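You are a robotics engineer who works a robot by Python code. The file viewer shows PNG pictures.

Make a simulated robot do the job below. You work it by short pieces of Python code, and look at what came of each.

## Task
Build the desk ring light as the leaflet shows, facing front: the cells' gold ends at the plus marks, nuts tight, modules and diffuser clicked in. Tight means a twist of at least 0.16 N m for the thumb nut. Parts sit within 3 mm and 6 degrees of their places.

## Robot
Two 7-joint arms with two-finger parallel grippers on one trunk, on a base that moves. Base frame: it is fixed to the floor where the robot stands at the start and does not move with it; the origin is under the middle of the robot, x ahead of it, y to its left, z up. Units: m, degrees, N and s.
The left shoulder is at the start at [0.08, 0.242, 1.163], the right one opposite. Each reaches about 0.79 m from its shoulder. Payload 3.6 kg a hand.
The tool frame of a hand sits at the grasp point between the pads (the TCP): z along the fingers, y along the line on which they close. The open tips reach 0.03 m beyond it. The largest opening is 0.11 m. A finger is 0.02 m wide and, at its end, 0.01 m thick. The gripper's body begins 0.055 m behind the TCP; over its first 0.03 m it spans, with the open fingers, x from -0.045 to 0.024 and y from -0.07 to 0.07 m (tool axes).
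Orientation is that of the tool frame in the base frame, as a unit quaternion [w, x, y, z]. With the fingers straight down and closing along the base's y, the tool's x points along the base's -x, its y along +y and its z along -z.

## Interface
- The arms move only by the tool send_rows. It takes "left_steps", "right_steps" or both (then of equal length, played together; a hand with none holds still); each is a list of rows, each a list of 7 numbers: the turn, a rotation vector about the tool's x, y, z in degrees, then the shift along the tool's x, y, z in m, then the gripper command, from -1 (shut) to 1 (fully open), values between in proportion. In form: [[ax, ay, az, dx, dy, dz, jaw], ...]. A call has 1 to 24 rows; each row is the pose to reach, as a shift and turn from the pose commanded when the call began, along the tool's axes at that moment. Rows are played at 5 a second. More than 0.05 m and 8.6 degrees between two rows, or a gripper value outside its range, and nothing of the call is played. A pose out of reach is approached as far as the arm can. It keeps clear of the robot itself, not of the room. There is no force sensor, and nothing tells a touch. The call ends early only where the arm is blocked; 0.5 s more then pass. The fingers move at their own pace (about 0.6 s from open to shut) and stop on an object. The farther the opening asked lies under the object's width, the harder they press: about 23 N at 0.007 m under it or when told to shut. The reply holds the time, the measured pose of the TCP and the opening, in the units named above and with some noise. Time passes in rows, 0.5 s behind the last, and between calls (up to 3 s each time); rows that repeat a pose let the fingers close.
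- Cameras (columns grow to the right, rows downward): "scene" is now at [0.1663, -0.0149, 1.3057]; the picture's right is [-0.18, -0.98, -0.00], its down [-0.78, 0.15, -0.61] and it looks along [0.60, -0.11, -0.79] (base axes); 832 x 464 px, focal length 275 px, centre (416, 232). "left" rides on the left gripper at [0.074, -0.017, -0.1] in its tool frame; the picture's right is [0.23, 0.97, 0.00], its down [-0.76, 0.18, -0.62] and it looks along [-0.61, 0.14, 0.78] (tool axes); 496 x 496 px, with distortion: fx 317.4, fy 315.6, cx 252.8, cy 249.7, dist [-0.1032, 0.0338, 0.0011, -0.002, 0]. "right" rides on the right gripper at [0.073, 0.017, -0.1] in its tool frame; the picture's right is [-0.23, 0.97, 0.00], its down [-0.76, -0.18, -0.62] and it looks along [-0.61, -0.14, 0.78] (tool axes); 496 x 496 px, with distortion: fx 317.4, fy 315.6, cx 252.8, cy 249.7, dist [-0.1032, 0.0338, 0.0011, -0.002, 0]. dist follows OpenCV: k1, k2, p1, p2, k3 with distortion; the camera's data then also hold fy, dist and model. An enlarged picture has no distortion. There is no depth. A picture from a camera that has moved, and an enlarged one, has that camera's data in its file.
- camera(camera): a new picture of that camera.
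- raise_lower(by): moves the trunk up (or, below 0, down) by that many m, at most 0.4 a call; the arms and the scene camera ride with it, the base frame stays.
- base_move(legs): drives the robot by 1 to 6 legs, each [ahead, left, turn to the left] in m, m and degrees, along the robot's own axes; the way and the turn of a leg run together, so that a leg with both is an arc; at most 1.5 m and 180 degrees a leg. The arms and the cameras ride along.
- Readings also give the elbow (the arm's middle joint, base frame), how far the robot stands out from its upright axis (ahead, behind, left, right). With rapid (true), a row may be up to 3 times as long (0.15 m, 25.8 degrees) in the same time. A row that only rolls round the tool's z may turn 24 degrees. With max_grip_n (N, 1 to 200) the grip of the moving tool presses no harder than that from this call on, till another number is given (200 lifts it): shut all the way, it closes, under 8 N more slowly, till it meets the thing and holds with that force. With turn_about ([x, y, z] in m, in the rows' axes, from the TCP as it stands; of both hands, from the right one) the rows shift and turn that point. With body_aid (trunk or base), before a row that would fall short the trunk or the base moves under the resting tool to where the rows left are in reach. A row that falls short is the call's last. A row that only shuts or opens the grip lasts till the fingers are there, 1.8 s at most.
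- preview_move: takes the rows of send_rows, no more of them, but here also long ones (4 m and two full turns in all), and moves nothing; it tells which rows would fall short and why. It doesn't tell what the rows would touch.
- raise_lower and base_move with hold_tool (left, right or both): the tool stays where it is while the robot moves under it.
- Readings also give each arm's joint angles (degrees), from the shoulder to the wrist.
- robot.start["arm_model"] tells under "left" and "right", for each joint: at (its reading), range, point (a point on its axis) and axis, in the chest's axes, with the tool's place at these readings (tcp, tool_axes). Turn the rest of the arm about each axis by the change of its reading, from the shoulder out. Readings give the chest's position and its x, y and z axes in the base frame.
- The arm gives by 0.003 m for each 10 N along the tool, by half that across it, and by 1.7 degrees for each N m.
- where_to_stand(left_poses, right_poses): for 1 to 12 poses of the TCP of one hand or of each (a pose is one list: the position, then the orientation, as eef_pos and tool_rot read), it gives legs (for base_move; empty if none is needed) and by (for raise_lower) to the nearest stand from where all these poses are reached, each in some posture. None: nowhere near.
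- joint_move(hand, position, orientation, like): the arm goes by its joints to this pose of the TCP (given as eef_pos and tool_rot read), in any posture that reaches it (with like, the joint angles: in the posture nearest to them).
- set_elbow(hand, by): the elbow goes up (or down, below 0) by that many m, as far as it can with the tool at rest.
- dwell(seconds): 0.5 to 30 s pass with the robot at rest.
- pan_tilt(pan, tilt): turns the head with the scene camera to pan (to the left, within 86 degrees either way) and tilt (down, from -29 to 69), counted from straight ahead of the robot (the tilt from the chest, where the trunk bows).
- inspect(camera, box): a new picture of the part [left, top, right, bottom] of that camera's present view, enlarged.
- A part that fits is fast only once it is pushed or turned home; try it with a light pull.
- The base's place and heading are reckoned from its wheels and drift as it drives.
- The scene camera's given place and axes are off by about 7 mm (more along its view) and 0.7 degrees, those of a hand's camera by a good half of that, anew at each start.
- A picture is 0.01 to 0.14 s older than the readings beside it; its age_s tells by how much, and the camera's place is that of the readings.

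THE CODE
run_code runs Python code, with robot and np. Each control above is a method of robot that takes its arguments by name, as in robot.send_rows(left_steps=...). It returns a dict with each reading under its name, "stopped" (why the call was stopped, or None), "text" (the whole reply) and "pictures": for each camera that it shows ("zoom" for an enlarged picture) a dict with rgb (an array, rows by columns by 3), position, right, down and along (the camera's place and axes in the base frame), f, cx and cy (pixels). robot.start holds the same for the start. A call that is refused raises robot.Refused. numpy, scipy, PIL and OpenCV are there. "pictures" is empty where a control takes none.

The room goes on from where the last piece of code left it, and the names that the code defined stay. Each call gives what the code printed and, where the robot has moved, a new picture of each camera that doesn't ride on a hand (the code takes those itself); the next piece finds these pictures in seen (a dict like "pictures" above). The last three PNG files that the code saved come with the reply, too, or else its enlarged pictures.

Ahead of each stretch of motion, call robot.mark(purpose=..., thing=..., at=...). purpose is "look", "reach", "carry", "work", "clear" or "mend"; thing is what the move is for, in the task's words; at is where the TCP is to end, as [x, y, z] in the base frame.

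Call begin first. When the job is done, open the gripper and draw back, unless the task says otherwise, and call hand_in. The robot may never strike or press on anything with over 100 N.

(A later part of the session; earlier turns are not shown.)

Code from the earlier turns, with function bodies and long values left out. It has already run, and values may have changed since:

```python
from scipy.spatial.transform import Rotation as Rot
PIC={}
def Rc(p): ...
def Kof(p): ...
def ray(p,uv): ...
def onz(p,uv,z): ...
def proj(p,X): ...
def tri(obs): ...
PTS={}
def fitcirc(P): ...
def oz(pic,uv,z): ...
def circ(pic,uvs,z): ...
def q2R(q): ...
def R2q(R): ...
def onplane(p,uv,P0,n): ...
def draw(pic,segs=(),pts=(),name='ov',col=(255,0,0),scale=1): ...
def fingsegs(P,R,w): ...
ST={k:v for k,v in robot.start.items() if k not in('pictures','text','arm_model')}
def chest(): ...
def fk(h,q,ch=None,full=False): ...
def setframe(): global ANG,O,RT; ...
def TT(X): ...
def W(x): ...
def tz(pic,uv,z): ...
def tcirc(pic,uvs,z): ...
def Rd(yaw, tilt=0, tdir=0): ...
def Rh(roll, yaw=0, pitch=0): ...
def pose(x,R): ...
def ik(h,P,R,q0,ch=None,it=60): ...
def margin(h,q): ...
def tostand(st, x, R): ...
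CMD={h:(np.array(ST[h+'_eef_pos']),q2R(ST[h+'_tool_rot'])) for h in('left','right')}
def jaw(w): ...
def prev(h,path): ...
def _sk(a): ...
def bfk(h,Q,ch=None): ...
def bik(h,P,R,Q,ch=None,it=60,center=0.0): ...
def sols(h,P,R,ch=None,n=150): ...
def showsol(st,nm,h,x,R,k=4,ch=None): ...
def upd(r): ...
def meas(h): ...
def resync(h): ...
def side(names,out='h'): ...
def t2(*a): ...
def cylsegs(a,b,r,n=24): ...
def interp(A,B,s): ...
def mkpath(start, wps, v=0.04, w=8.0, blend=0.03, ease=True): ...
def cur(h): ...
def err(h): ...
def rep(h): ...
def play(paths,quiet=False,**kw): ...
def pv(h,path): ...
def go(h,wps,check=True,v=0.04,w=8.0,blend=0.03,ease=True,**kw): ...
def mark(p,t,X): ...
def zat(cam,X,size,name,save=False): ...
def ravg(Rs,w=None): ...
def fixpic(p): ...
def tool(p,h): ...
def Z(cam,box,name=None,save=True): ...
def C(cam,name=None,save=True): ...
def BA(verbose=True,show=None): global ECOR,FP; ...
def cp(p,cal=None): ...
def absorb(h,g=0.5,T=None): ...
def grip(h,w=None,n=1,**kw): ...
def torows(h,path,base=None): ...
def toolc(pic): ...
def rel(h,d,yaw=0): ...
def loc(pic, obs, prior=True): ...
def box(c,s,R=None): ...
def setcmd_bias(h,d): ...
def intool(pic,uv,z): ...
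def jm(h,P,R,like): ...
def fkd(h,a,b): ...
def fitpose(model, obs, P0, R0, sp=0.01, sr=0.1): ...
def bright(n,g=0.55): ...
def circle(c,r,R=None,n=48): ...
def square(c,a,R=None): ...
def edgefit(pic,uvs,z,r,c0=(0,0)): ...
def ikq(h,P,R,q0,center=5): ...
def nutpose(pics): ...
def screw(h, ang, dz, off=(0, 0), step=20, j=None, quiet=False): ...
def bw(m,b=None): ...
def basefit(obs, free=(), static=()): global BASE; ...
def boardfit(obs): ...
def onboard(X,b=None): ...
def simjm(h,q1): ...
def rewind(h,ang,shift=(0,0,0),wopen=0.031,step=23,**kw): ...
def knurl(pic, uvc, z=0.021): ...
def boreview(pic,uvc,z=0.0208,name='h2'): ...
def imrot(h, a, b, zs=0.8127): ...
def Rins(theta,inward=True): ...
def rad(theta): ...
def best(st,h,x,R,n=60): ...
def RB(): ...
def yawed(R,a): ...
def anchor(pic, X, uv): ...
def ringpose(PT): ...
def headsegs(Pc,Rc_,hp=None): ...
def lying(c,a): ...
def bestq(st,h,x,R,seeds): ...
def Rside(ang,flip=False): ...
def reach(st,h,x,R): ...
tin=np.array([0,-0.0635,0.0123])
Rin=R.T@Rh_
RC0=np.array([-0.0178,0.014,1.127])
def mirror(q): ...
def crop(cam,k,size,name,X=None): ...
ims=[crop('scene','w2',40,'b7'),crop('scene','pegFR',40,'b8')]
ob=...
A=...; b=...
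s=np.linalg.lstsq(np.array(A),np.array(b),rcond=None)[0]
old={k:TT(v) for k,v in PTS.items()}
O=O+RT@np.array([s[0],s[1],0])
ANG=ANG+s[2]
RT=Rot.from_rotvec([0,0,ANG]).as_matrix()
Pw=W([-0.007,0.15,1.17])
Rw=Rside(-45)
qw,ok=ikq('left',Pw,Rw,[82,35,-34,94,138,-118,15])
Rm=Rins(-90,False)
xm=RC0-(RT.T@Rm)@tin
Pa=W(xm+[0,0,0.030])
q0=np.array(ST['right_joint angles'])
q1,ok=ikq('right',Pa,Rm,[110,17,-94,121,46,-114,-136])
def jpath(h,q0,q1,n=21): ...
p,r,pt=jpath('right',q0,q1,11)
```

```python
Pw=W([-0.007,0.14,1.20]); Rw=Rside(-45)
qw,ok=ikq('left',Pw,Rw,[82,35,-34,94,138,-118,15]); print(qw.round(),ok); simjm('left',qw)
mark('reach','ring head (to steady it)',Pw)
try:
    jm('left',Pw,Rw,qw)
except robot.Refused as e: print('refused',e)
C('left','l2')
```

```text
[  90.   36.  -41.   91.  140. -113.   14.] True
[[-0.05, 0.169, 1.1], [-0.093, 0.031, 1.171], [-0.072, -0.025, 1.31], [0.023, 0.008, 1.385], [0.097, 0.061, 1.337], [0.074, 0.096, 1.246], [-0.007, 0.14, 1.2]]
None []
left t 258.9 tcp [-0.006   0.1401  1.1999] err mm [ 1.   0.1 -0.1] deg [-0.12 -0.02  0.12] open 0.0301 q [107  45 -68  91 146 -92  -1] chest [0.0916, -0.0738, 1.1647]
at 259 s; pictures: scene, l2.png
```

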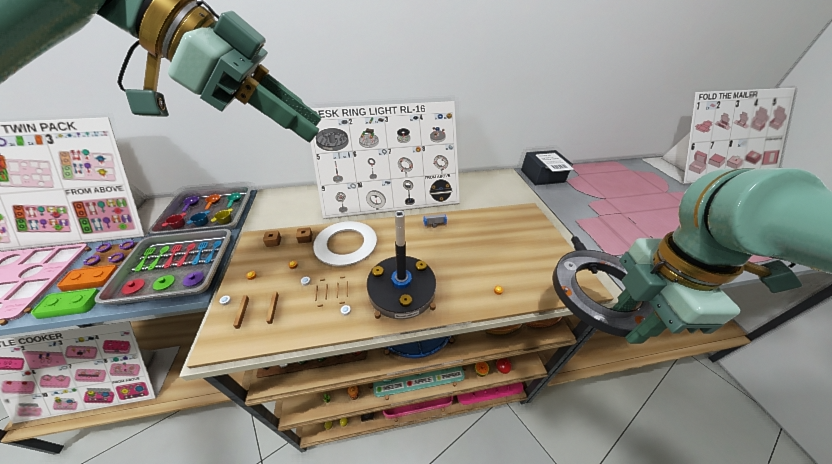

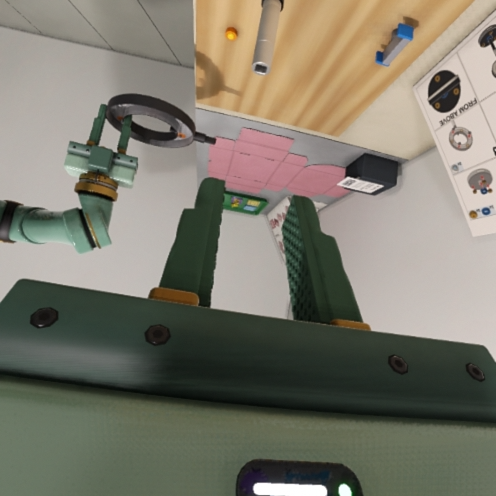

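```python
pr=C('right','r2',False); Pt,Rt=toolc('r2'); Ph,Rhd=Pt+Rt@tin,Rt@Rin
tip=Ph+Rhd@[0.0105,0,-0.115]
def ov(cam,X,size,name,segs,rot=False):
    zat(cam,X,size,name); im=draw(name,segs,name=None)
    return im
pseg=circle(PTS['ptop'],0.0085)+square(PTS['ptop'],0.0116,RT)
i1=ov('left',PTS['ptop'],50,'c1',pseg); i2=ov('scene',PTS['ptop'],40,'c2',pseg)
side([i1,i2],'h')
i1=ov('left',tip,50,'c3',headsegs(Ph,Rhd)); i2=ov('scene',tip,45,'c4',headsegs(Ph,Rhd))
side([i1,i2],'h2')
zat('left',W([0.19,-0.105,0.84]),80,'cl1'); zat('scene',W([0.19,-0.105,0.84]),40,'cl2'); side(['cl1','cl2'],'h3')
```

```text
at 259 s; pictures: h.png, h2.png, h3.png
```

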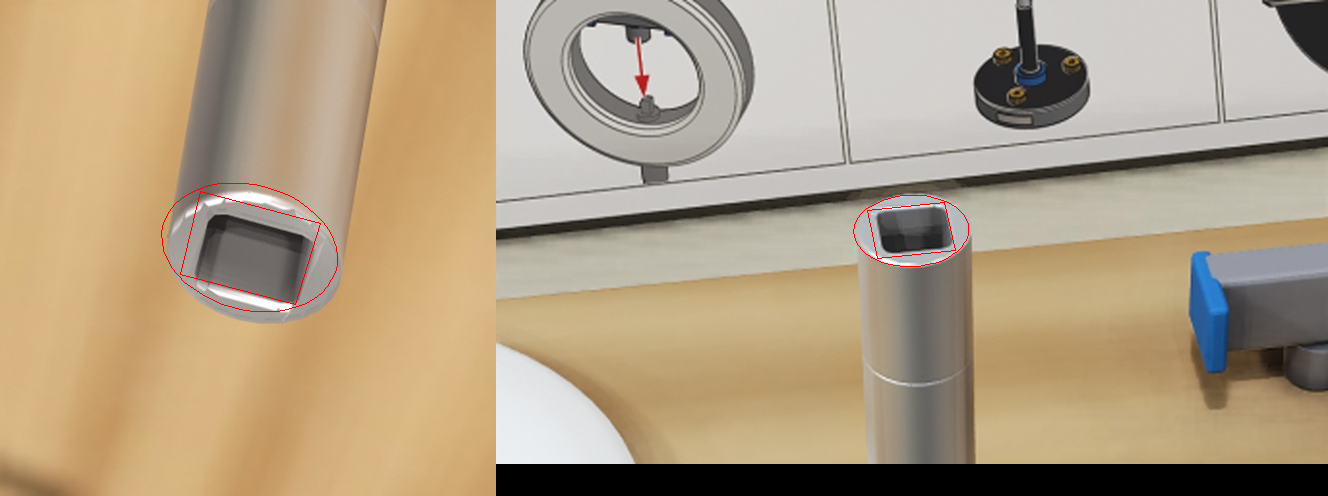

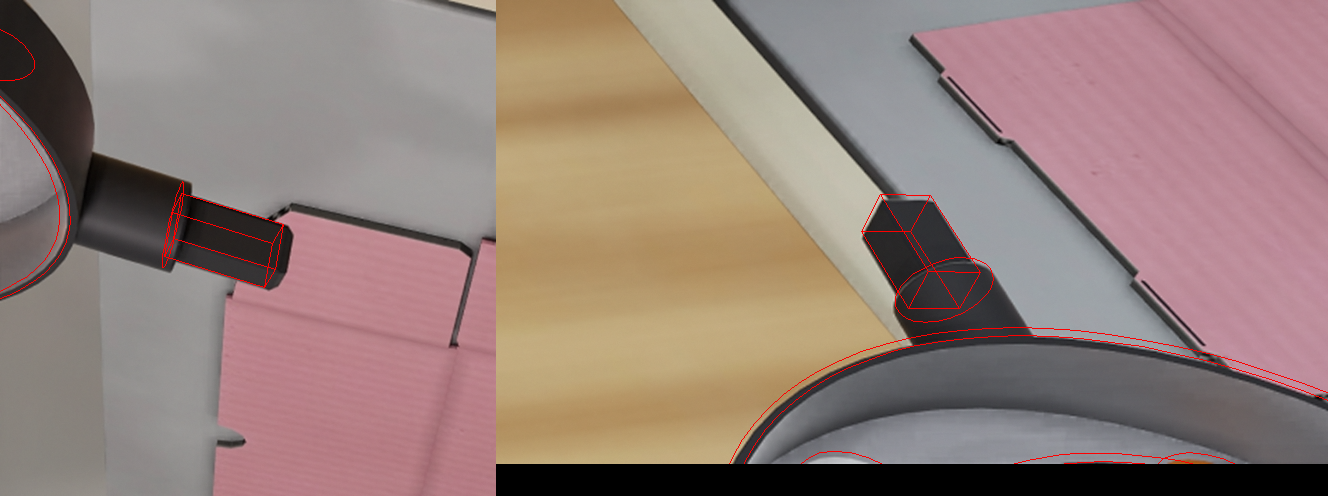

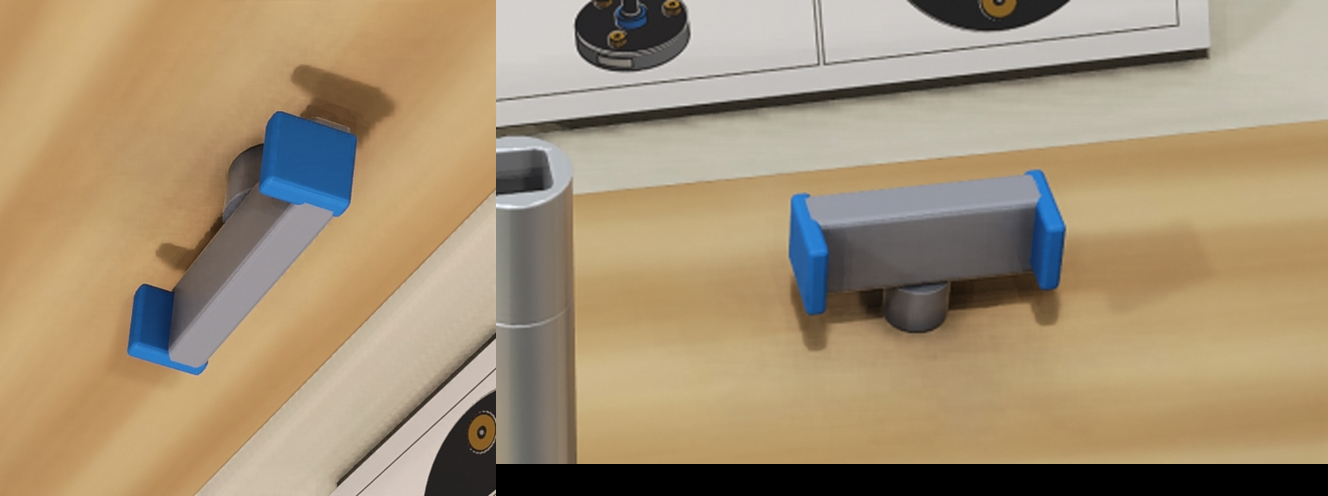

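```python
x,e=t2('c1',(255,259),'c2',(418,231)); print(x,e, tz('c1',(255,259),1.027), tz('c2',(418,231),1.027))
ptop=np.array([x[0],x[1],1.027]); PTS['ptop']=W(ptop)
toff=tin+Rin@[0.0105,0,-0.121]
q0=np.array(ST['right_joint angles']); Pa=W(ptop+[0,0,0.006])-Rm@toff; q1,ok=ikq('right',Pa,Rm,[118,18,-96,121,52,-111,-135])
p,r,pt=jpath('right',q0,q1,11)
from scipy.interpolate import CubicSpline
tp0=TT(CMD['right'][0]+CMD['right'][1]@toff)
cs=CubicSpline([0,2,4,6,8,10],[tp0,[0.0,-0.265,1.0],[0.005,-0.185,1.04],[-0.002,-0.105,1.06],[-0.006,-0.035,1.06],ptop+[0,0,0.022]])
wps=[]; q=q0
for i in range(1,11):
    R=r[i] if i<10 else Rm
    P=W(cs(i))-R@toff; wps.append((P,R,-1.0)); q,ok=ikq('right',P,R,q); print(i,TT(P).round(3),cs(i).round(3),q.round(),ok)
wps.append((Pa,Rm,-1.0,0.01))
path=mkpath(cur('right'),wps,v=0.035,w=8.0,blend=0.012); print(len(path)); print(pv('right',path))
```

```text
[-0.0068  0.0134  1.0269] [0.4, 0.4] [-0.0065  0.0129  1.027 ] [-0.0075  0.0136  1.027 ]
1 [-0.2   -0.324  0.98 ] [-0.016 -0.3    0.976] [  96.   75.  -85.  125.  117. -110.  -23.] True
2 [-0.168 -0.345  0.996] [ 0.    -0.265  1.   ] [  93.   74.  -79.  122.  109. -109.  -44.] True
3 [-0.131 -0.352  1.024] [ 0.006 -0.226  1.022] [  92.   71.  -75.  120.  101. -108.  -63.] True
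4 [-0.092 -0.342  1.061] [ 0.005 -0.185  1.04 ] [  93.   67.  -72.  118.   94. -107.  -80.] True
5 [-0.054 -0.314  1.104] [ 0.002 -0.144  1.053] [  95.   60.  -70.  117.   88. -107.  -96.] True
6 [-0.023 -0.267  1.149] [-0.002 -0.105  1.06 ] [  99.   52.  -70.  116.   81. -107. -109.] True
7 [-0.003 -0.204  1.188] [-0.005 -0.068  1.062] [ 103.   44.  -73.  116.   74. -107. -120.] True
8 [ 0.003 -0.132  1.219] [-0.006 -0.035  1.06 ] [ 109.   36.  -79.  116.   67. -106. -129.] True
9 [-0.007 -0.056  1.235] [-0.007 -0.007  1.055] [ 116.   27.  -87.  118.   60. -106. -133.] True
10 [-0.03   0.014  1.233] [-0.007  0.013  1.049] [ 121.   18.  -96.  120.   53. -109. -136.] True
28
every row is in reach
at 259 s; pictures: scene
```

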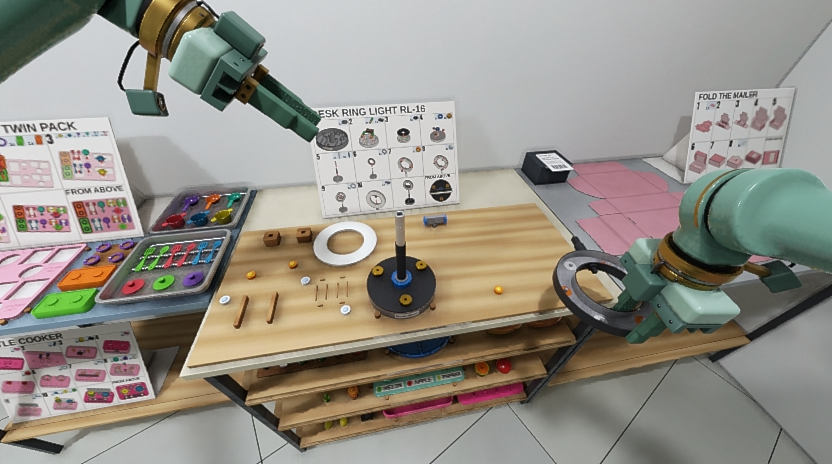

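```python
wps2=wps[:-2]+[(W(ptop+[0,0,0.012])-Rm@toff,Rm,-1.0)]
path=mkpath(cur('right'),wps2,v=0.035,w=8.45,blend=0.012); print(len(path))
tips=np.array([TT(P+R@toff) for P,R,_ in path]); print(tips[-8:].round(3))
mark('carry','ring head',W(ptop-[0,0,0.021])-Rm@toff)
play({'right':path})
zat('left',PTS['ptop']+[0,0,0.008],60,'c5')
Pt,Rt=toolc(C('right','r3',False)); print(TT(Pt+Rt@toff))
pseg=circle(PTS['ptop'],0.0085)+square(PTS['ptop'],0.0116,RT)
side([draw('c5',pseg+headsegs(Pt+Rt@tin,Rt@Rin),name=None,scale=2),C('left')['rgb']],'h')
```

```text
25
[[-0.006 -0.06   1.061]
 [-0.007 -0.045  1.06 ]
 [-0.006 -0.033  1.059]
 [-0.008 -0.02   1.056]
 [-0.007 -0.009  1.055]
 [-0.007  0.     1.047]
 [-0.007  0.009  1.041]
 [-0.007  0.013  1.039]]
right t 265.3 tcp [-0.0322  0.0163  1.2233] err mm [-2.6  2.7 -0.2] deg [ 0.13 -0.1   0.28] open 0.0324 q [ 114   18  -91  121   51 -113 -138] chest [0.0921, -0.0746, 1.1639]
[-0.0088  0.016   1.0389]
at 265 s; pictures: scene, h.png
```

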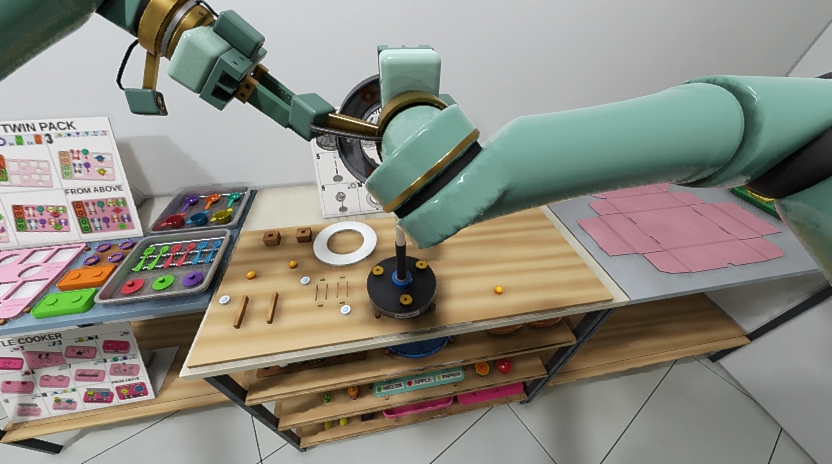

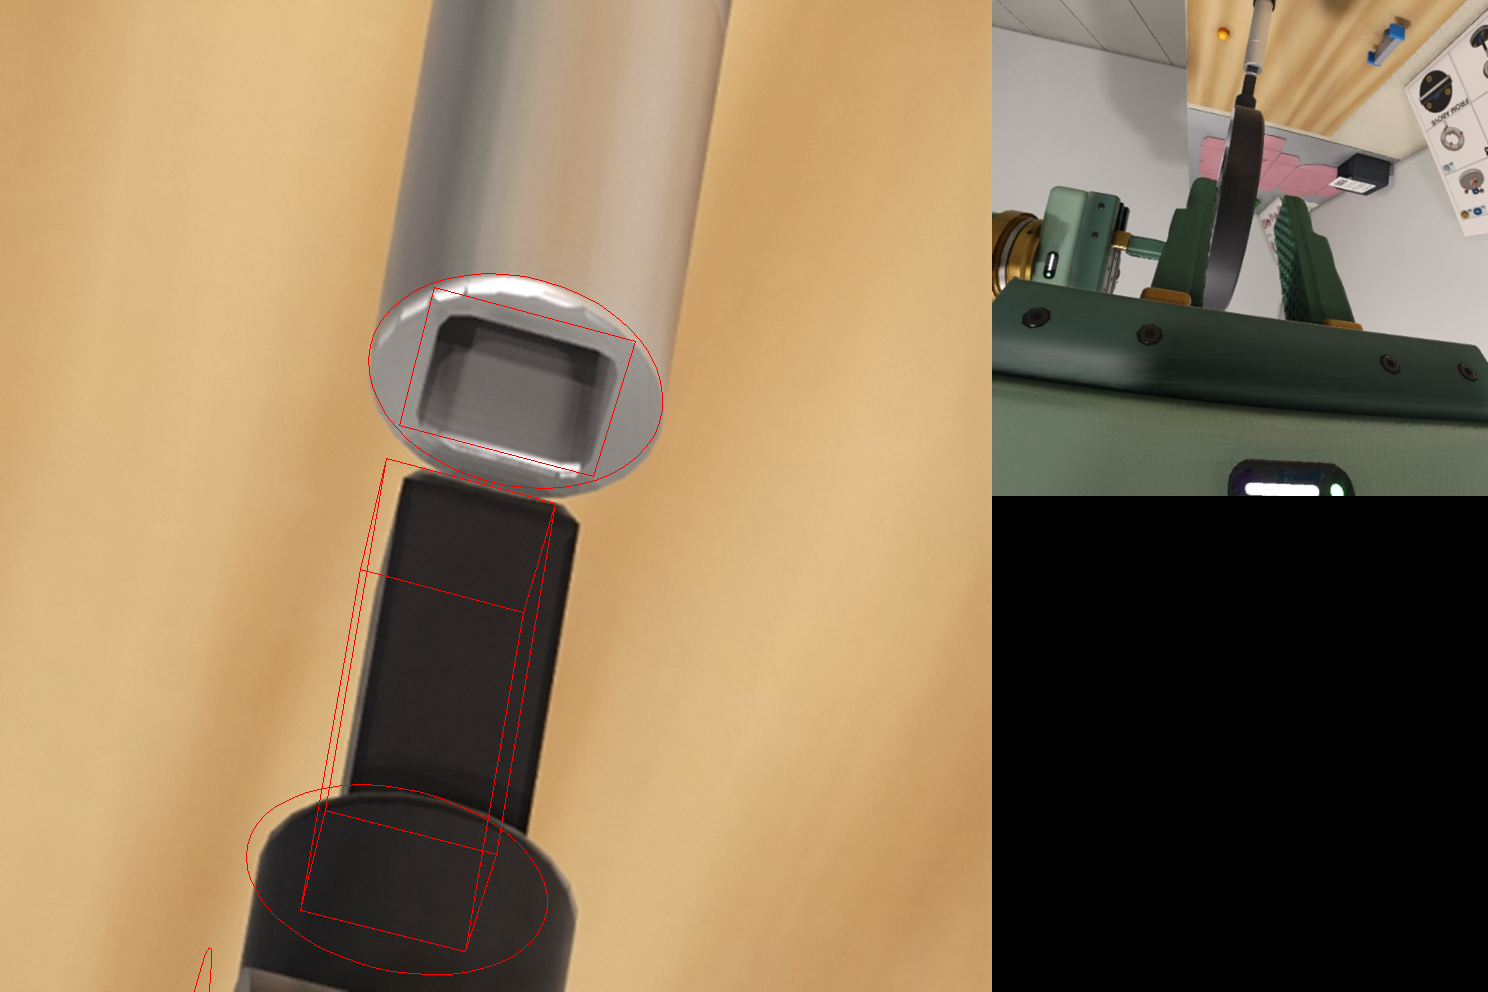

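```python
P,R=rel('right',[-0.0008,0,-0.0095])
go('right',[(P,R,-1.0)],v=0.004,check=False)
def lookt(n):
    zat('left',PTS['ptop']+[0,0,0.006],60,n,False)
    Pt,Rt=toolc(C('right','r3',False)); print(TT(Pt+Rt@toff),TT(meas('right')[0]+meas('right')[1]@toff))
    side([draw(n,pseg+headsegs(Pt+Rt@tin,Rt@Rin),name=None,scale=2),C('left')['rgb']],'h')
lookt('c6')
```

```text
right t 266.3 tcp [-0.0314  0.0148  1.2154] err mm [-0.9  1.1  1.4] deg [ 0.06 -0.05  0.44] open 0.0324 q [ 114   18  -92  122   50 -113 -138] chest [0.092, -0.0748, 1.1639]
[-0.0086  0.0153  1.0307] [-0.0083  0.0149  1.0309]
at 266 s; pictures: scene, h.png
```

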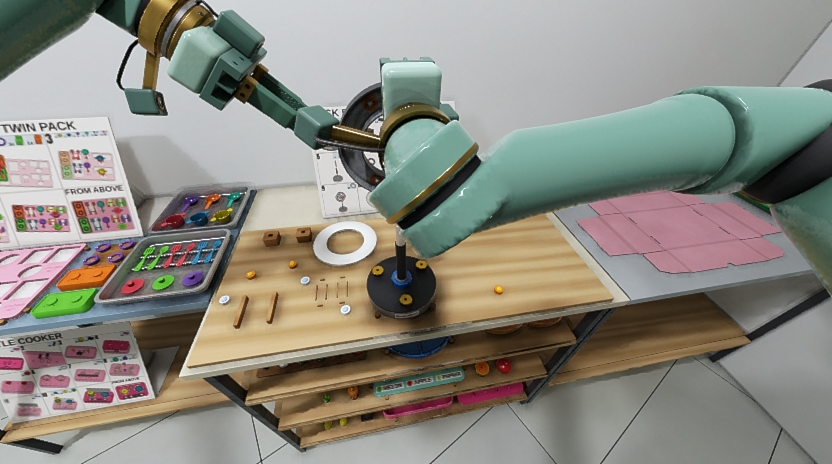

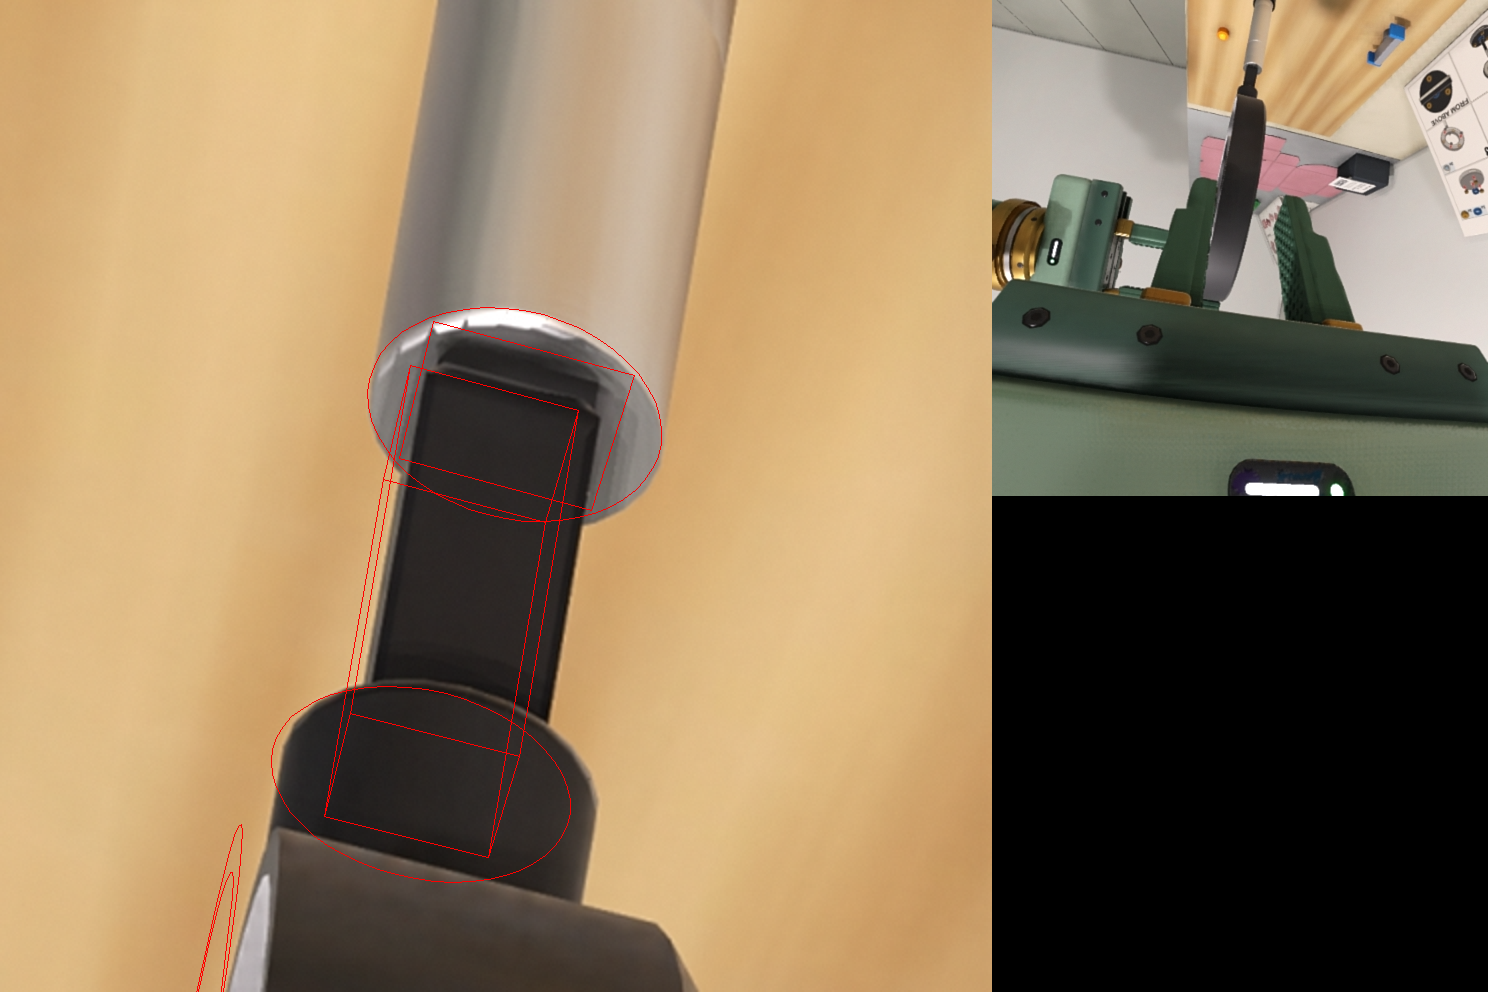

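```python
P1,R=rel('right',[0.0006,-0.0012,-0.002]); P2,_=rel('right',[0.0006,-0.001,-0.009])
go('right',[(P1,R,-1.0,0.002),(P2,R,-1.0,0.002)],check=False,blend=0.0005)
lookt('c7')
```

```text
right t 267.6 tcp [-0.0313  0.0134  1.2051] err mm [-1.5  0.7  0.1] deg [ 0.13 -0.1   0.28] open 0.0324 q [ 113   18  -93  122   48 -113 -137] chest [0.0921, -0.0747, 1.1639]
[-0.0085  0.0136  1.0207] [-0.0081  0.0136  1.0206]
at 268 s; pictures: scene, h.png
```

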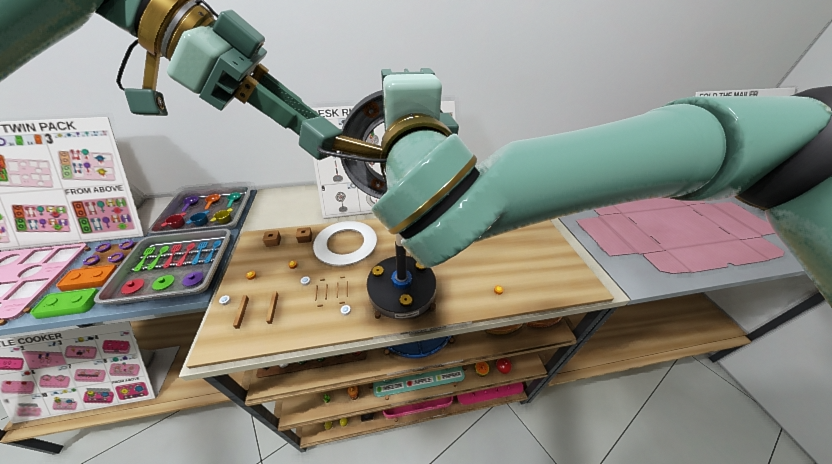

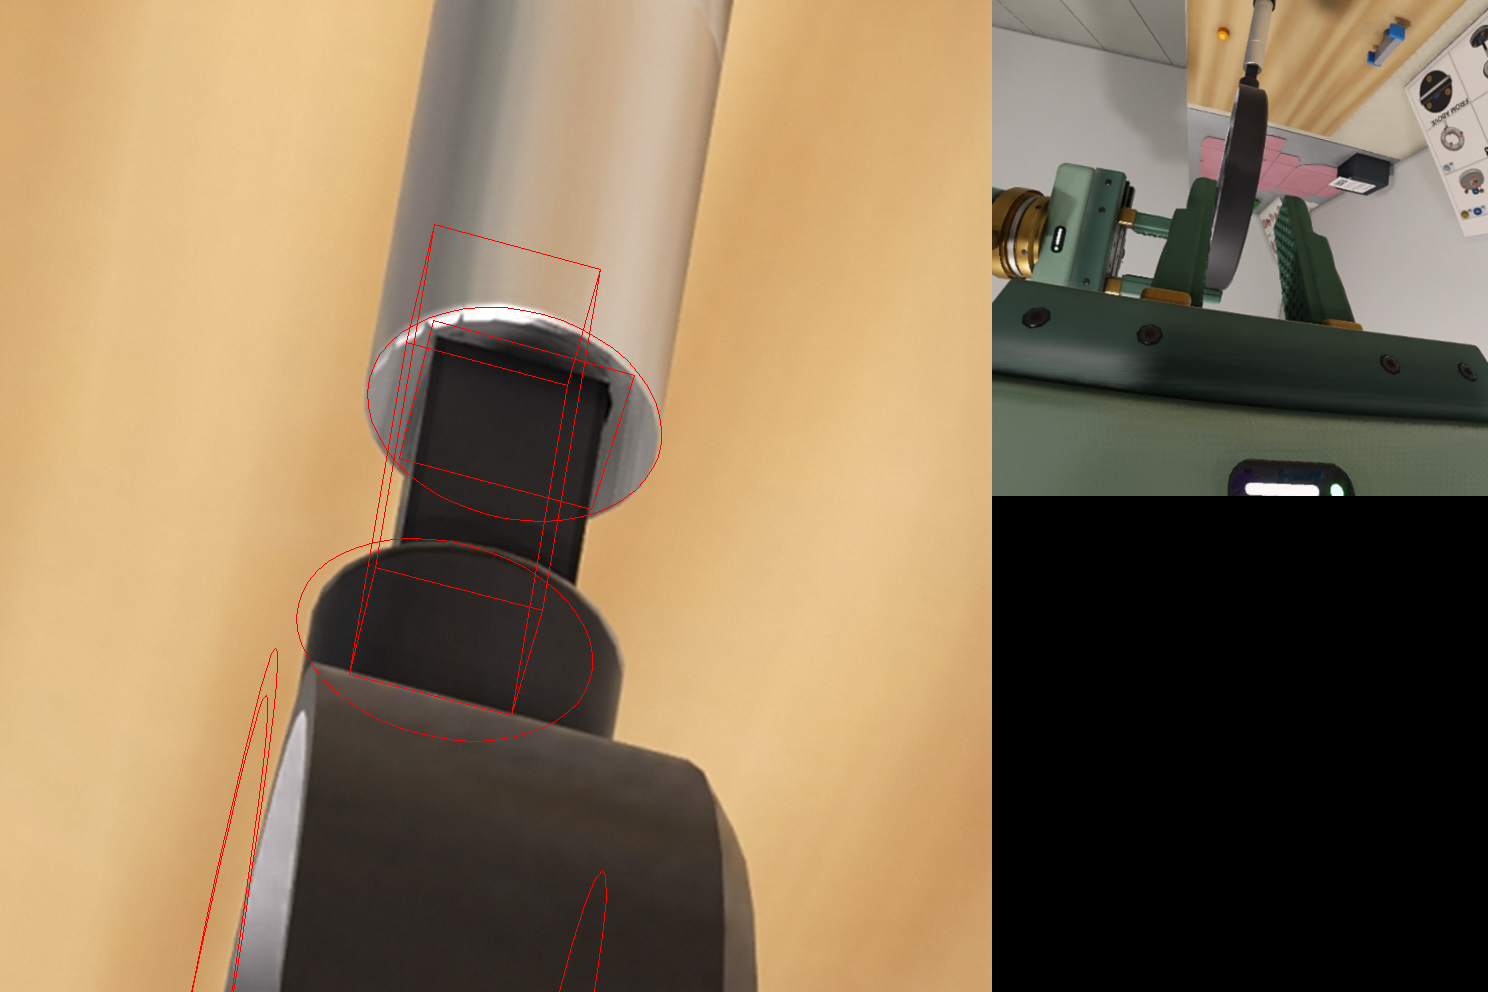

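```python
P1,R=rel('right',[0.0003,0,-0.012]); P2,_=rel('right',[0.0003,0,-0.0165])
mark('work','ring head',P2)
go('right',[(P1,R,-1.0,0.004),(P2,R,-1.0,0.0015)],check=False,blend=0.0005)
lookt('c8')
```

```text
right t 269.5 tcp [-0.0324  0.0138  1.1914] err mm [-2.9  1.1  2.9] deg [ 0.11 -0.39  0.33] open 0.0324 q [ 111   18  -95  122   46 -114 -136] chest [0.0924, -0.0741, 1.1655]
[-0.0083  0.014   1.007 ] [-0.0083  0.014   1.0071]
at 270 s; pictures: scene, h.png
```

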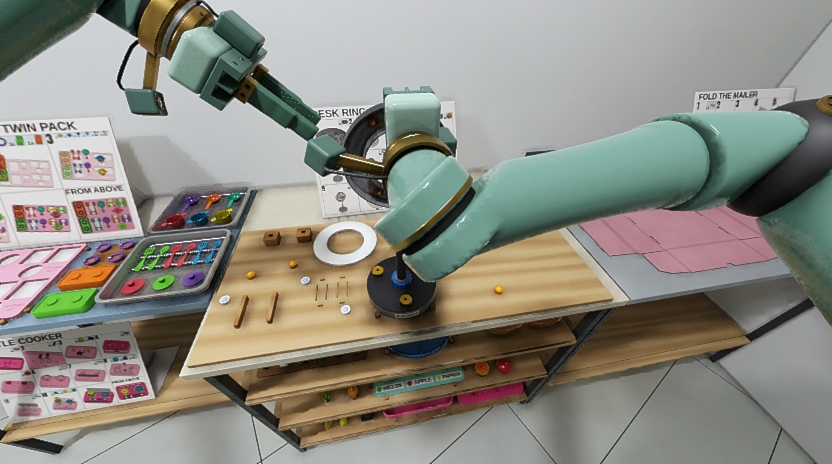

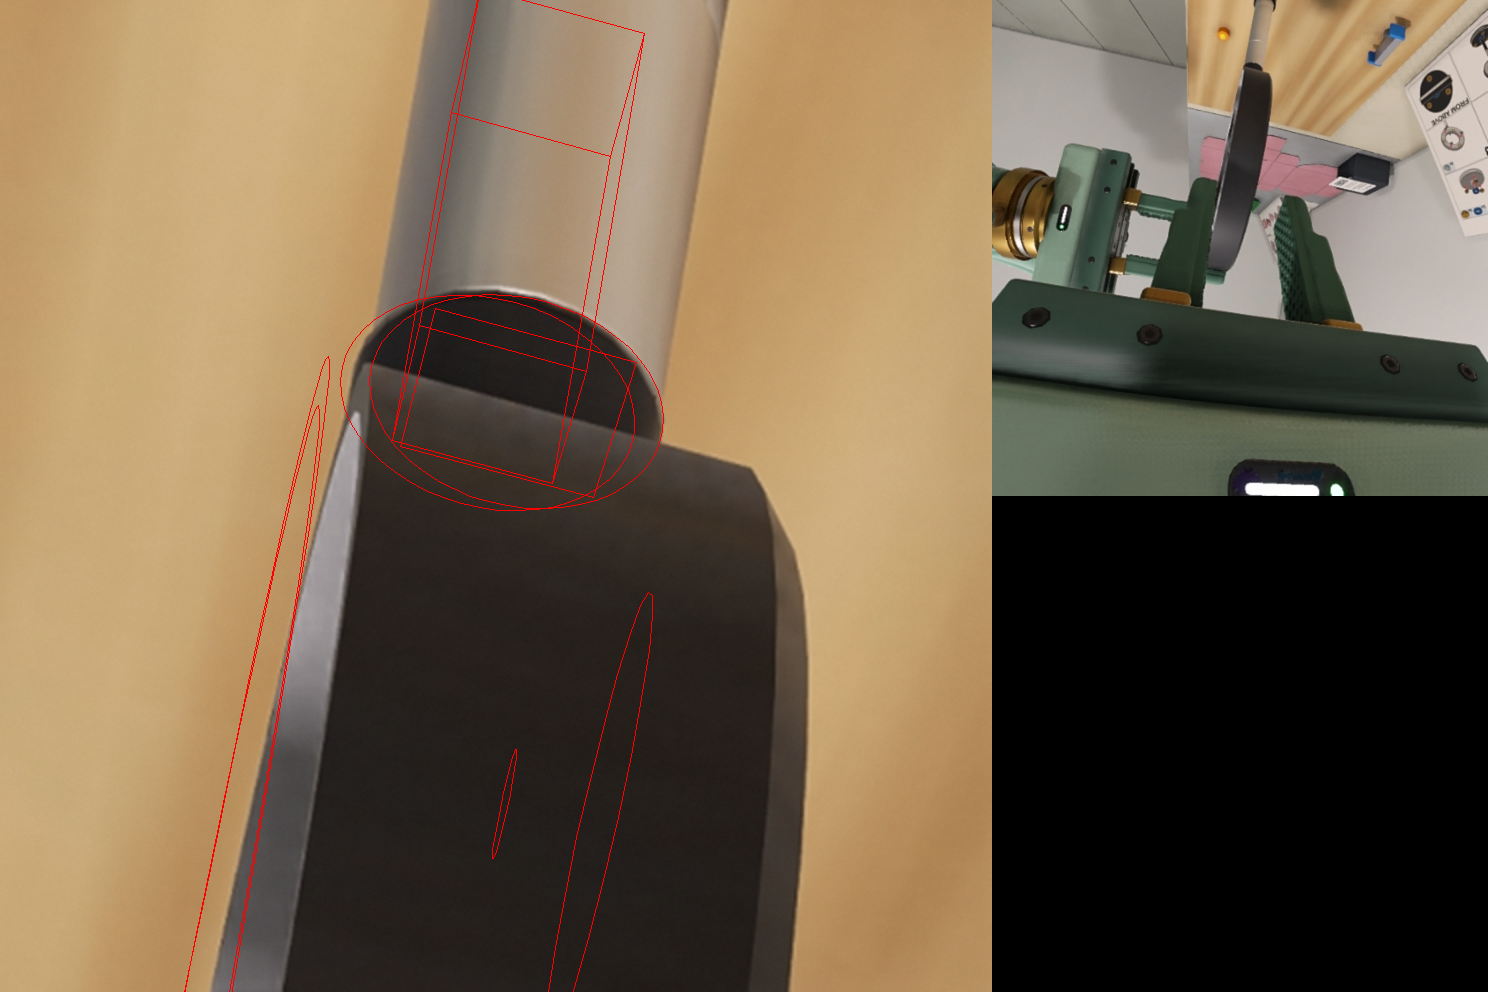

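```python
RC0=np.array([ptop[0]-0.0105,ptop[1],1.127]); XM=RC0[0]+0.0102
def holdpose(th,rc=0.072,back=0.02):
    # tangential pinch of the ring at clock angle th; th>0: left hand from upper left, th<0: right hand from upper right
    a=np.radians(th); t=np.array([0,-np.cos(a),-np.sin(a)])*np.sign(th)
    R=Rside(-(90-th)) if th>0 else Rside(90+th,True)
    x=RC0+rad(th)*rc-back*t; x[0]=XM
    return W(x),R
Ph_,Rh_=holdpose(45); print(TT(Ph_),(RT.T@Rh_).round(2), ikq('left',Ph_,Rh_,ST['left_joint angles']))
def pickpose(k,yaw,dz=0.0):
    R=Rd(yaw); P=PTS[k].copy(); P[2]=0.8442+dz; return P+0.0015*R[:,0],R
Pp,Rp=pickpose('o3',-15,0.035)
P0,R0=CMD['right']
w1=(P0+[0,0,0.002],R0,jaw(0.044),0.002)
w2=(P0+RT@[-0.045,0,0.002],R0,jaw(0.044),0.02)
Rmid=interp((P0,R0,0),(Pp,Rp,0),0.3)[1]
w3=(W([-0.095,-0.10,1.13]),Rmid,jaw(0.036))
Rmid2=interp((P0,R0,0),(Pp,Rp,0),0.9)[1]
w4=(Pp+[0,0,0.05],Rmid2,jaw(0.032))
pr=mkpath(cur('right'),[w1,w2,w3,w4,(Pp,Rp,jaw(0.032),0.02)],v=0.04,w=8.4,blend=0.03,ease=False)
q=np.array(ST['right_joint angles'])
for P,R,j in pr:
    q,ok=ikq('right',P,R,q,center=2); print(TT(P).round(3),'tip',TT(P+0.03*R[:,2]).round(3),'cam',TT(P+R@[0.074,0.017,-0.1]).round(3),round((j+1)*55,1),q.round().astype(int),ok)
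print(len(pr),pv('right',pr))
```

```text
[-0.0071 -0.0234  1.1921] [[ 0.    1.   -0.  ]
 [ 0.71 -0.   -0.71]
 [-0.71  0.   -0.71]] (array([102.4783,  18.4772, -62.4902,  78.4859, 127.9162, -90.1361,
         8.5064]), True)
[-0.031  0.013  1.19 ] tip [-0.001  0.013  1.19 ] cam [-0.131  0.087  1.207] 44.0 [ 113   18  -96  122   47 -114 -134] True
[-0.05   0.013  1.19 ] tip [-0.02   0.013  1.19 ] cam [-0.15   0.087  1.207] 44.0 [ 113   18  -96  126   51 -119 -131] True
[-0.07   0.009  1.188] tip [-0.04   0.009  1.188] cam [-0.17   0.082  1.206] 43.7 [ 114   19  -96  130   55 -123 -128] True
[-0.08  -0.016  1.175] tip [-0.05  -0.014  1.172] cam [-0.183  0.052  1.197] 42.0 [ 117   26  -98  136   54 -112 -136] True
[-0.085 -0.043  1.161] tip [-0.055 -0.039  1.155] cam [-0.19   0.019  1.188] 40.1 [ 122   34 -103  139   52  -97 -146] True
[-0.089 -0.069  1.146] tip [-0.061 -0.064  1.137] cam [-0.197 -0.013  1.179] 38.2 [ 131   40 -112  140   50  -80 -156] True
[-0.092 -0.093  1.13 ] tip [-0.066 -0.087  1.118] cam [-0.2   -0.042  1.169] 36.5 [ 143   43 -126  140   47  -62 -164] True
[-0.09  -0.11   1.109] tip [-0.066 -0.102  1.094] cam [-0.198 -0.063  1.155] 35.6 [ 154   39 -141  137   42  -45 -167] True
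[-0.085 -0.121  1.086] tip [-0.063 -0.113  1.068] cam [-0.191 -0.079  1.138] 35.1 [ 157   34 -147  133   39  -31 -172] False
[-0.08  -0.133  1.062] tip [-0.06  -0.124  1.041] cam [-0.184 -0.094  1.121] 34.6 [ 160   27 -147  130   33  -19 -172] False
[-0.075 -0.144  1.038] tip [-0.057 -0.136  1.015] cam [-0.175 -0.108  1.104] 34.2 [ 161   21 -147  128   24   -8 -172] False
[-0.07  -0.155  1.014] tip [-0.055 -0.148  0.989] cam [-0.166 -0.122  1.087] 33.7 [ 125   49 -119  118 -114   53  -94] True
[-0.064 -0.167  0.99 ] tip [-0.053 -0.16   0.963] cam [-0.156 -0.134  1.07 ] 33.2 [ 115   49 -110  113 -112   63 -110] True
[-0.059 -0.178  0.966] tip [-0.05  -0.173  0.938] cam [-0.145 -0.146  1.052] 32.7 [ 110   47 -107  106 -112   71 -122] True
[-0.054 -0.189  0.942] tip [-0.048 -0.186  0.913] cam [-0.134 -0.157  1.033] 32.3 [ 106   44 -106   99 -111   77 -133] True
[-0.051 -0.195  0.918] tip [-0.048 -0.193  0.888] cam [-0.126 -0.162  1.013] 32.0 [ 104   40 -107   94 -112   81 -141] True
[-0.051 -0.196  0.898] tip [-0.05  -0.195  0.868] cam [-0.122 -0.161  0.996] 32.0 [ 102   37 -108   90 -112   84 -145] True
[-0.051 -0.196  0.879] tip [-0.051 -0.196  0.849] cam [-0.118 -0.16   0.979] 32.0 [ 101   34 -109   86 -112   85 -148] True
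18 right hand would fall short: row 9, 10, 11, 12, 13, 14, 15, 16, 17, 18 (row 9: joint 3, 7 at its end (1 is at the shoulder); short by 0.006 m and 2.0 degrees; another posture of the arm reaches the last pose; with body_aid the robot looks for a place from which the rows are in reach)
at 270 s; pictures: scene
```

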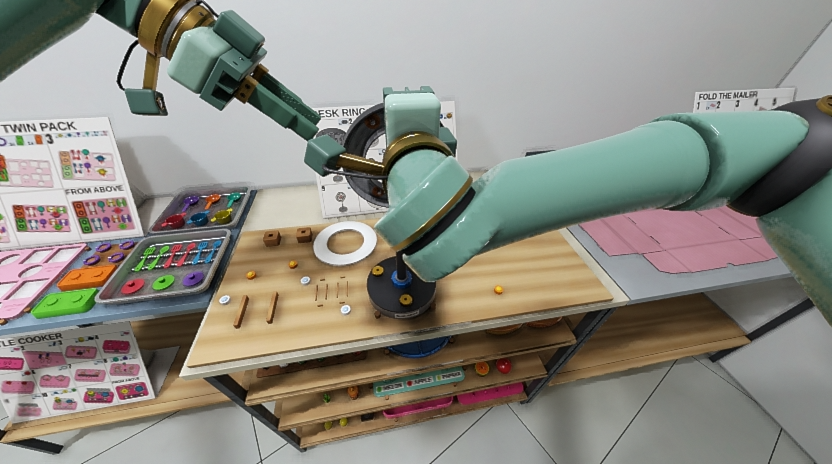

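```python
def jw(h,qa,qb,ja,jb,n=8,bump=(0,0,0),v=0.04):
    p,r,pt=jpath(h,qa,qb,n+1); s=np.linspace(0,1,n+1)
    return [(p[i]+RT@np.array(bump,float)*np.sin(np.pi*s[i]),r[i],ja+(jb-ja)*s[i],v) for i in range(1,n+1)]
def handpts(P,R,op=0.03):
    o=op/2+0.01
    L=[[x,y,z] for x in(-0.01,0.01) for y in(-o,o) for z in(0.03,0,-0.03)]
    L+=[[x,y,z] for x in(-0.045,-0.01,0.024) for y in(-0.07,-0.035,0,0.035,0.07) for z in(-0.055,-0.085)]
    L+=[[x,y,z] for x in(0.055,0.1) for y in(-0.04,0.04) for z in(-0.088,-0.135)]
    L+=[[0.05*np.cos(a),0.05*np.sin(a),z] for a in np.arange(8)*np.pi/4 for z in(-0.14,-0.19,-0.24)]
    return P+np.array(L)@R.T
def lampdist(X):
    x=TT(X); d=x-RC0; rr=np.hypot(d[:,1],d[:,2])
    a=np.hypot(np.maximum(np.abs(rr-0.064)-0.016,0),np.maximum(np.abs(d[:,0]-0.0102)-0.0103,0))
    rp=np.hypot(x[:,0]-ptop[0],x[:,1]-ptop[1])
    b=np.hypot(np.maximum(rp-0.01,0),np.maximum(x[:,2]-1.05,0)); c=np.hypot(np.maximum(rp-0.075,0),np.maximum(x[:,2]-0.855,0))
    return np.minimum(np.minimum(a,b),c).min()
def show(h,path,q=None,every=1):
    q=np.array(ST[h+'_joint angles']) if q is None else q
    for i,(P,R,j) in enumerate(path):
        q,ok=ikq(h,P,R,q,center=0); X=handpts(P,R,(j+1)*0.055)
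        if i%every==0 or i==len(path)-1 or not ok: print(i,TT(P).round(3),'z',(RT.T@R)[:,2].round(2),'op',round((j+1)*55,1),'lamp',round(lampdist(X)*1000),'low',X[:,2].min().round(3),q.round().astype(int),'' if ok else 'FAIL')
    return q
Pp,Rp=pickpose('o3',30,0.035)
w2=(P0+RT@[-0.04,0,0.002],R0,jaw(0.044),0.02)
qa,_=ikq('right',w2[0],R0,ST['right_joint angles'],0); qb,ok=ikq('right',Pp+[0,0,0.02],Rp,[81,34,-85,83,106,-99,-80]); print(qa.round(),qb.round(),ok)
pr=mkpath(cur('right'),[w1,w2]+jw('right',qa,qb,jaw(0.044),jaw(0.032),bump=(-0.04,0,0))+[(Pp,Rp,jaw(0.032),0.02)],v=0.04,w=8.4,blend=0.02,ease=False)
show('right',pr); print(pv('right',pr))
```

```text
[ 109.   18.  -92.  129.   53. -126. -131.] [  91.   37.  -90.   87.  115. -102.   43.] True
0 [-0.032  0.013  1.19 ] z [ 1. -0. -0.] op 44.0 lamp 15 low 1.12 [ 111   18  -95  122   47 -114 -136] 
1 [-0.052  0.013  1.19 ] z [ 1. -0. -0.] op 44.0 lamp 15 low 1.12 [ 110   18  -93  126   50 -120 -133] 
2 [-0.066  0.006  1.182] z [ 1.   -0.03 -0.04] op 43.7 lamp 18 low 1.11 [ 106   18  -90  129   55 -128 -126] 
3 [-0.062 -0.003  1.169] z [ 0.99 -0.07 -0.1 ] op 43.2 lamp 12 low 1.097 [ 103   18  -87  128   57 -131 -120] 
4 [-0.058 -0.013  1.156] z [ 0.98 -0.1  -0.16] op 42.8 lamp 6 low 1.085 [  99   19  -85  128   60 -132 -114] 
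5 [-0.055 -0.022  1.143] z [ 0.97 -0.13 -0.22] op 42.3 lamp 3 low 1.075 [  96   20  -82  127   62 -134 -108] 
6 [-0.053 -0.032  1.13 ] z [ 0.95 -0.16 -0.28] op 41.9 lamp 0 low 1.066 [  93   20  -80  126   65 -136 -101] 
7 [-0.052 -0.042  1.118] z [ 0.92 -0.18 -0.33] op 41.4 lamp 0 low 1.058 [  90   20  -77  126   67 -138  -95] 
8 [-0.05  -0.051  1.105] z [ 0.9  -0.2  -0.39] op 41.0 lamp 5 low 1.052 [  87   21  -75  125   70 -140  -88] 
9 [-0.05  -0.06   1.092] z [ 0.87 -0.23 -0.44] op 40.5 lamp 3 low 1.047 [  85   21  -73  124   73 -143  -80] 
10 [-0.049 -0.07   1.08 ] z [ 0.83 -0.25 -0.49] op 40.1 lamp 10 low 1.043 [  82   21  -71  123   76 -145  -73] 
11 [-0.049 -0.079  1.068] z [ 0.8  -0.26 -0.54] op 39.7 lamp 24 low 1.034 [  80   22  -69  122   78 -146  -66] 
12 [-0.05  -0.087  1.056] z [ 0.76 -0.27 -0.59] op 39.3 lamp 29 low 1.024 [  78   23  -67  121   81 -148  -58] 
13 [-0.05  -0.096  1.044] z [ 0.72 -0.28 -0.64] op 38.8 lamp 21 low 1.014 [  77   23  -66  120   84 -149  -50] 
14 [-0.051 -0.104  1.033] z [ 0.68 -0.29 -0.68] op 38.4 lamp 15 low 1.004 [  76   24  -65  119   87 -149  -43] 
15 [-0.051 -0.112  1.022] z [ 0.63 -0.29 -0.72] op 38.0 lamp 22 low 0.992 [  75   25  -64  118   89 -149  -36] 
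16 [-0.052 -0.12   1.011] z [ 0.59 -0.29 -0.76] op 37.6 lamp 16 low 0.979 [  75   25  -63  116   91 -149  -29] 
17 [-0.053 -0.127  1.001] z [ 0.54 -0.29 -0.79] op 37.2 lamp 24 low 0.967 [  74   26  -63  115   93 -148  -22] 
18 [-0.053 -0.134  0.991] z [ 0.49 -0.28 -0.82] op 36.8 lamp 27 low 0.955 [  74   27  -63  113   95 -146  -16] 
19 [-0.054 -0.141  0.981] z [ 0.45 -0.27 -0.85] op 36.4 lamp 33 low 0.944 [  73   28  -62  112   96 -145  -10] 
20 [-0.054 -0.147  0.972] z [ 0.4  -0.26 -0.88] op 36.0 lamp 34 low 0.934 [  73   28  -62  110   98 -144   -3] 
21 [-0.055 -0.153  0.963] z [ 0.35 -0.25 -0.9 ] op 35.6 lamp 39 low 0.925 [  73   29  -62  108   99 -142    2] 
22 [-0.055 -0.159  0.955] z [ 0.31 -0.23 -0.92] op 35.2 lamp 51 low 0.917 [  72   30  -61  106  100 -141    8] 
23 [-0.055 -0.164  0.947] z [ 0.27 -0.21 -0.94] op 34.8 lamp 57 low 0.909 [  72   30  -61  104  102 -139   13] 
24 [-0.055 -0.169  0.939] z [ 0.22 -0.19 -0.96] op 34.4 lamp 54 low 0.902 [  72   30  -61  102  103 -137   19] 
25 [-0.055 -0.174  0.932] z [ 0.18 -0.16 -0.97] op 34.0 lamp 60 low 0.896 [  72   31  -61  100  104 -136   24] 
26 [-0.054 -0.179  0.925] z [ 0.14 -0.14 -0.98] op 33.6 lamp 60 low 0.89 [  71   31  -60   98  105 -134   29] 
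27 [-0.054 -0.183  0.918] z [ 0.1  -0.11 -0.99] op 33.2 lamp 62 low 0.884 [  71   32  -60   95  106 -132   35] 
28 [-0.053 -0.188  0.912] z [ 0.07 -0.08 -0.99] op 32.9 lamp 69 low 0.88 [  71   32  -60   93  108 -131   40] 
29 [-0.052 -0.192  0.906] z [ 0.03 -0.05 -1.  ] op 32.5 lamp 76 low 0.875 [  71   32  -60   90  109 -129   45] 
30 [-0.051 -0.196  0.9  ] z [ 0.01 -0.01 -1.  ] op 32.1 lamp 82 low 0.869 [  71   32  -60   88  110 -127   50] 
31 [-0.051 -0.197  0.879] z [ 0. -0. -1.] op 32.0 lamp 85 low 0.849 [  68   32  -59   86  106 -125   49] 
every row is in reach
at 270 s; pictures: scene
```

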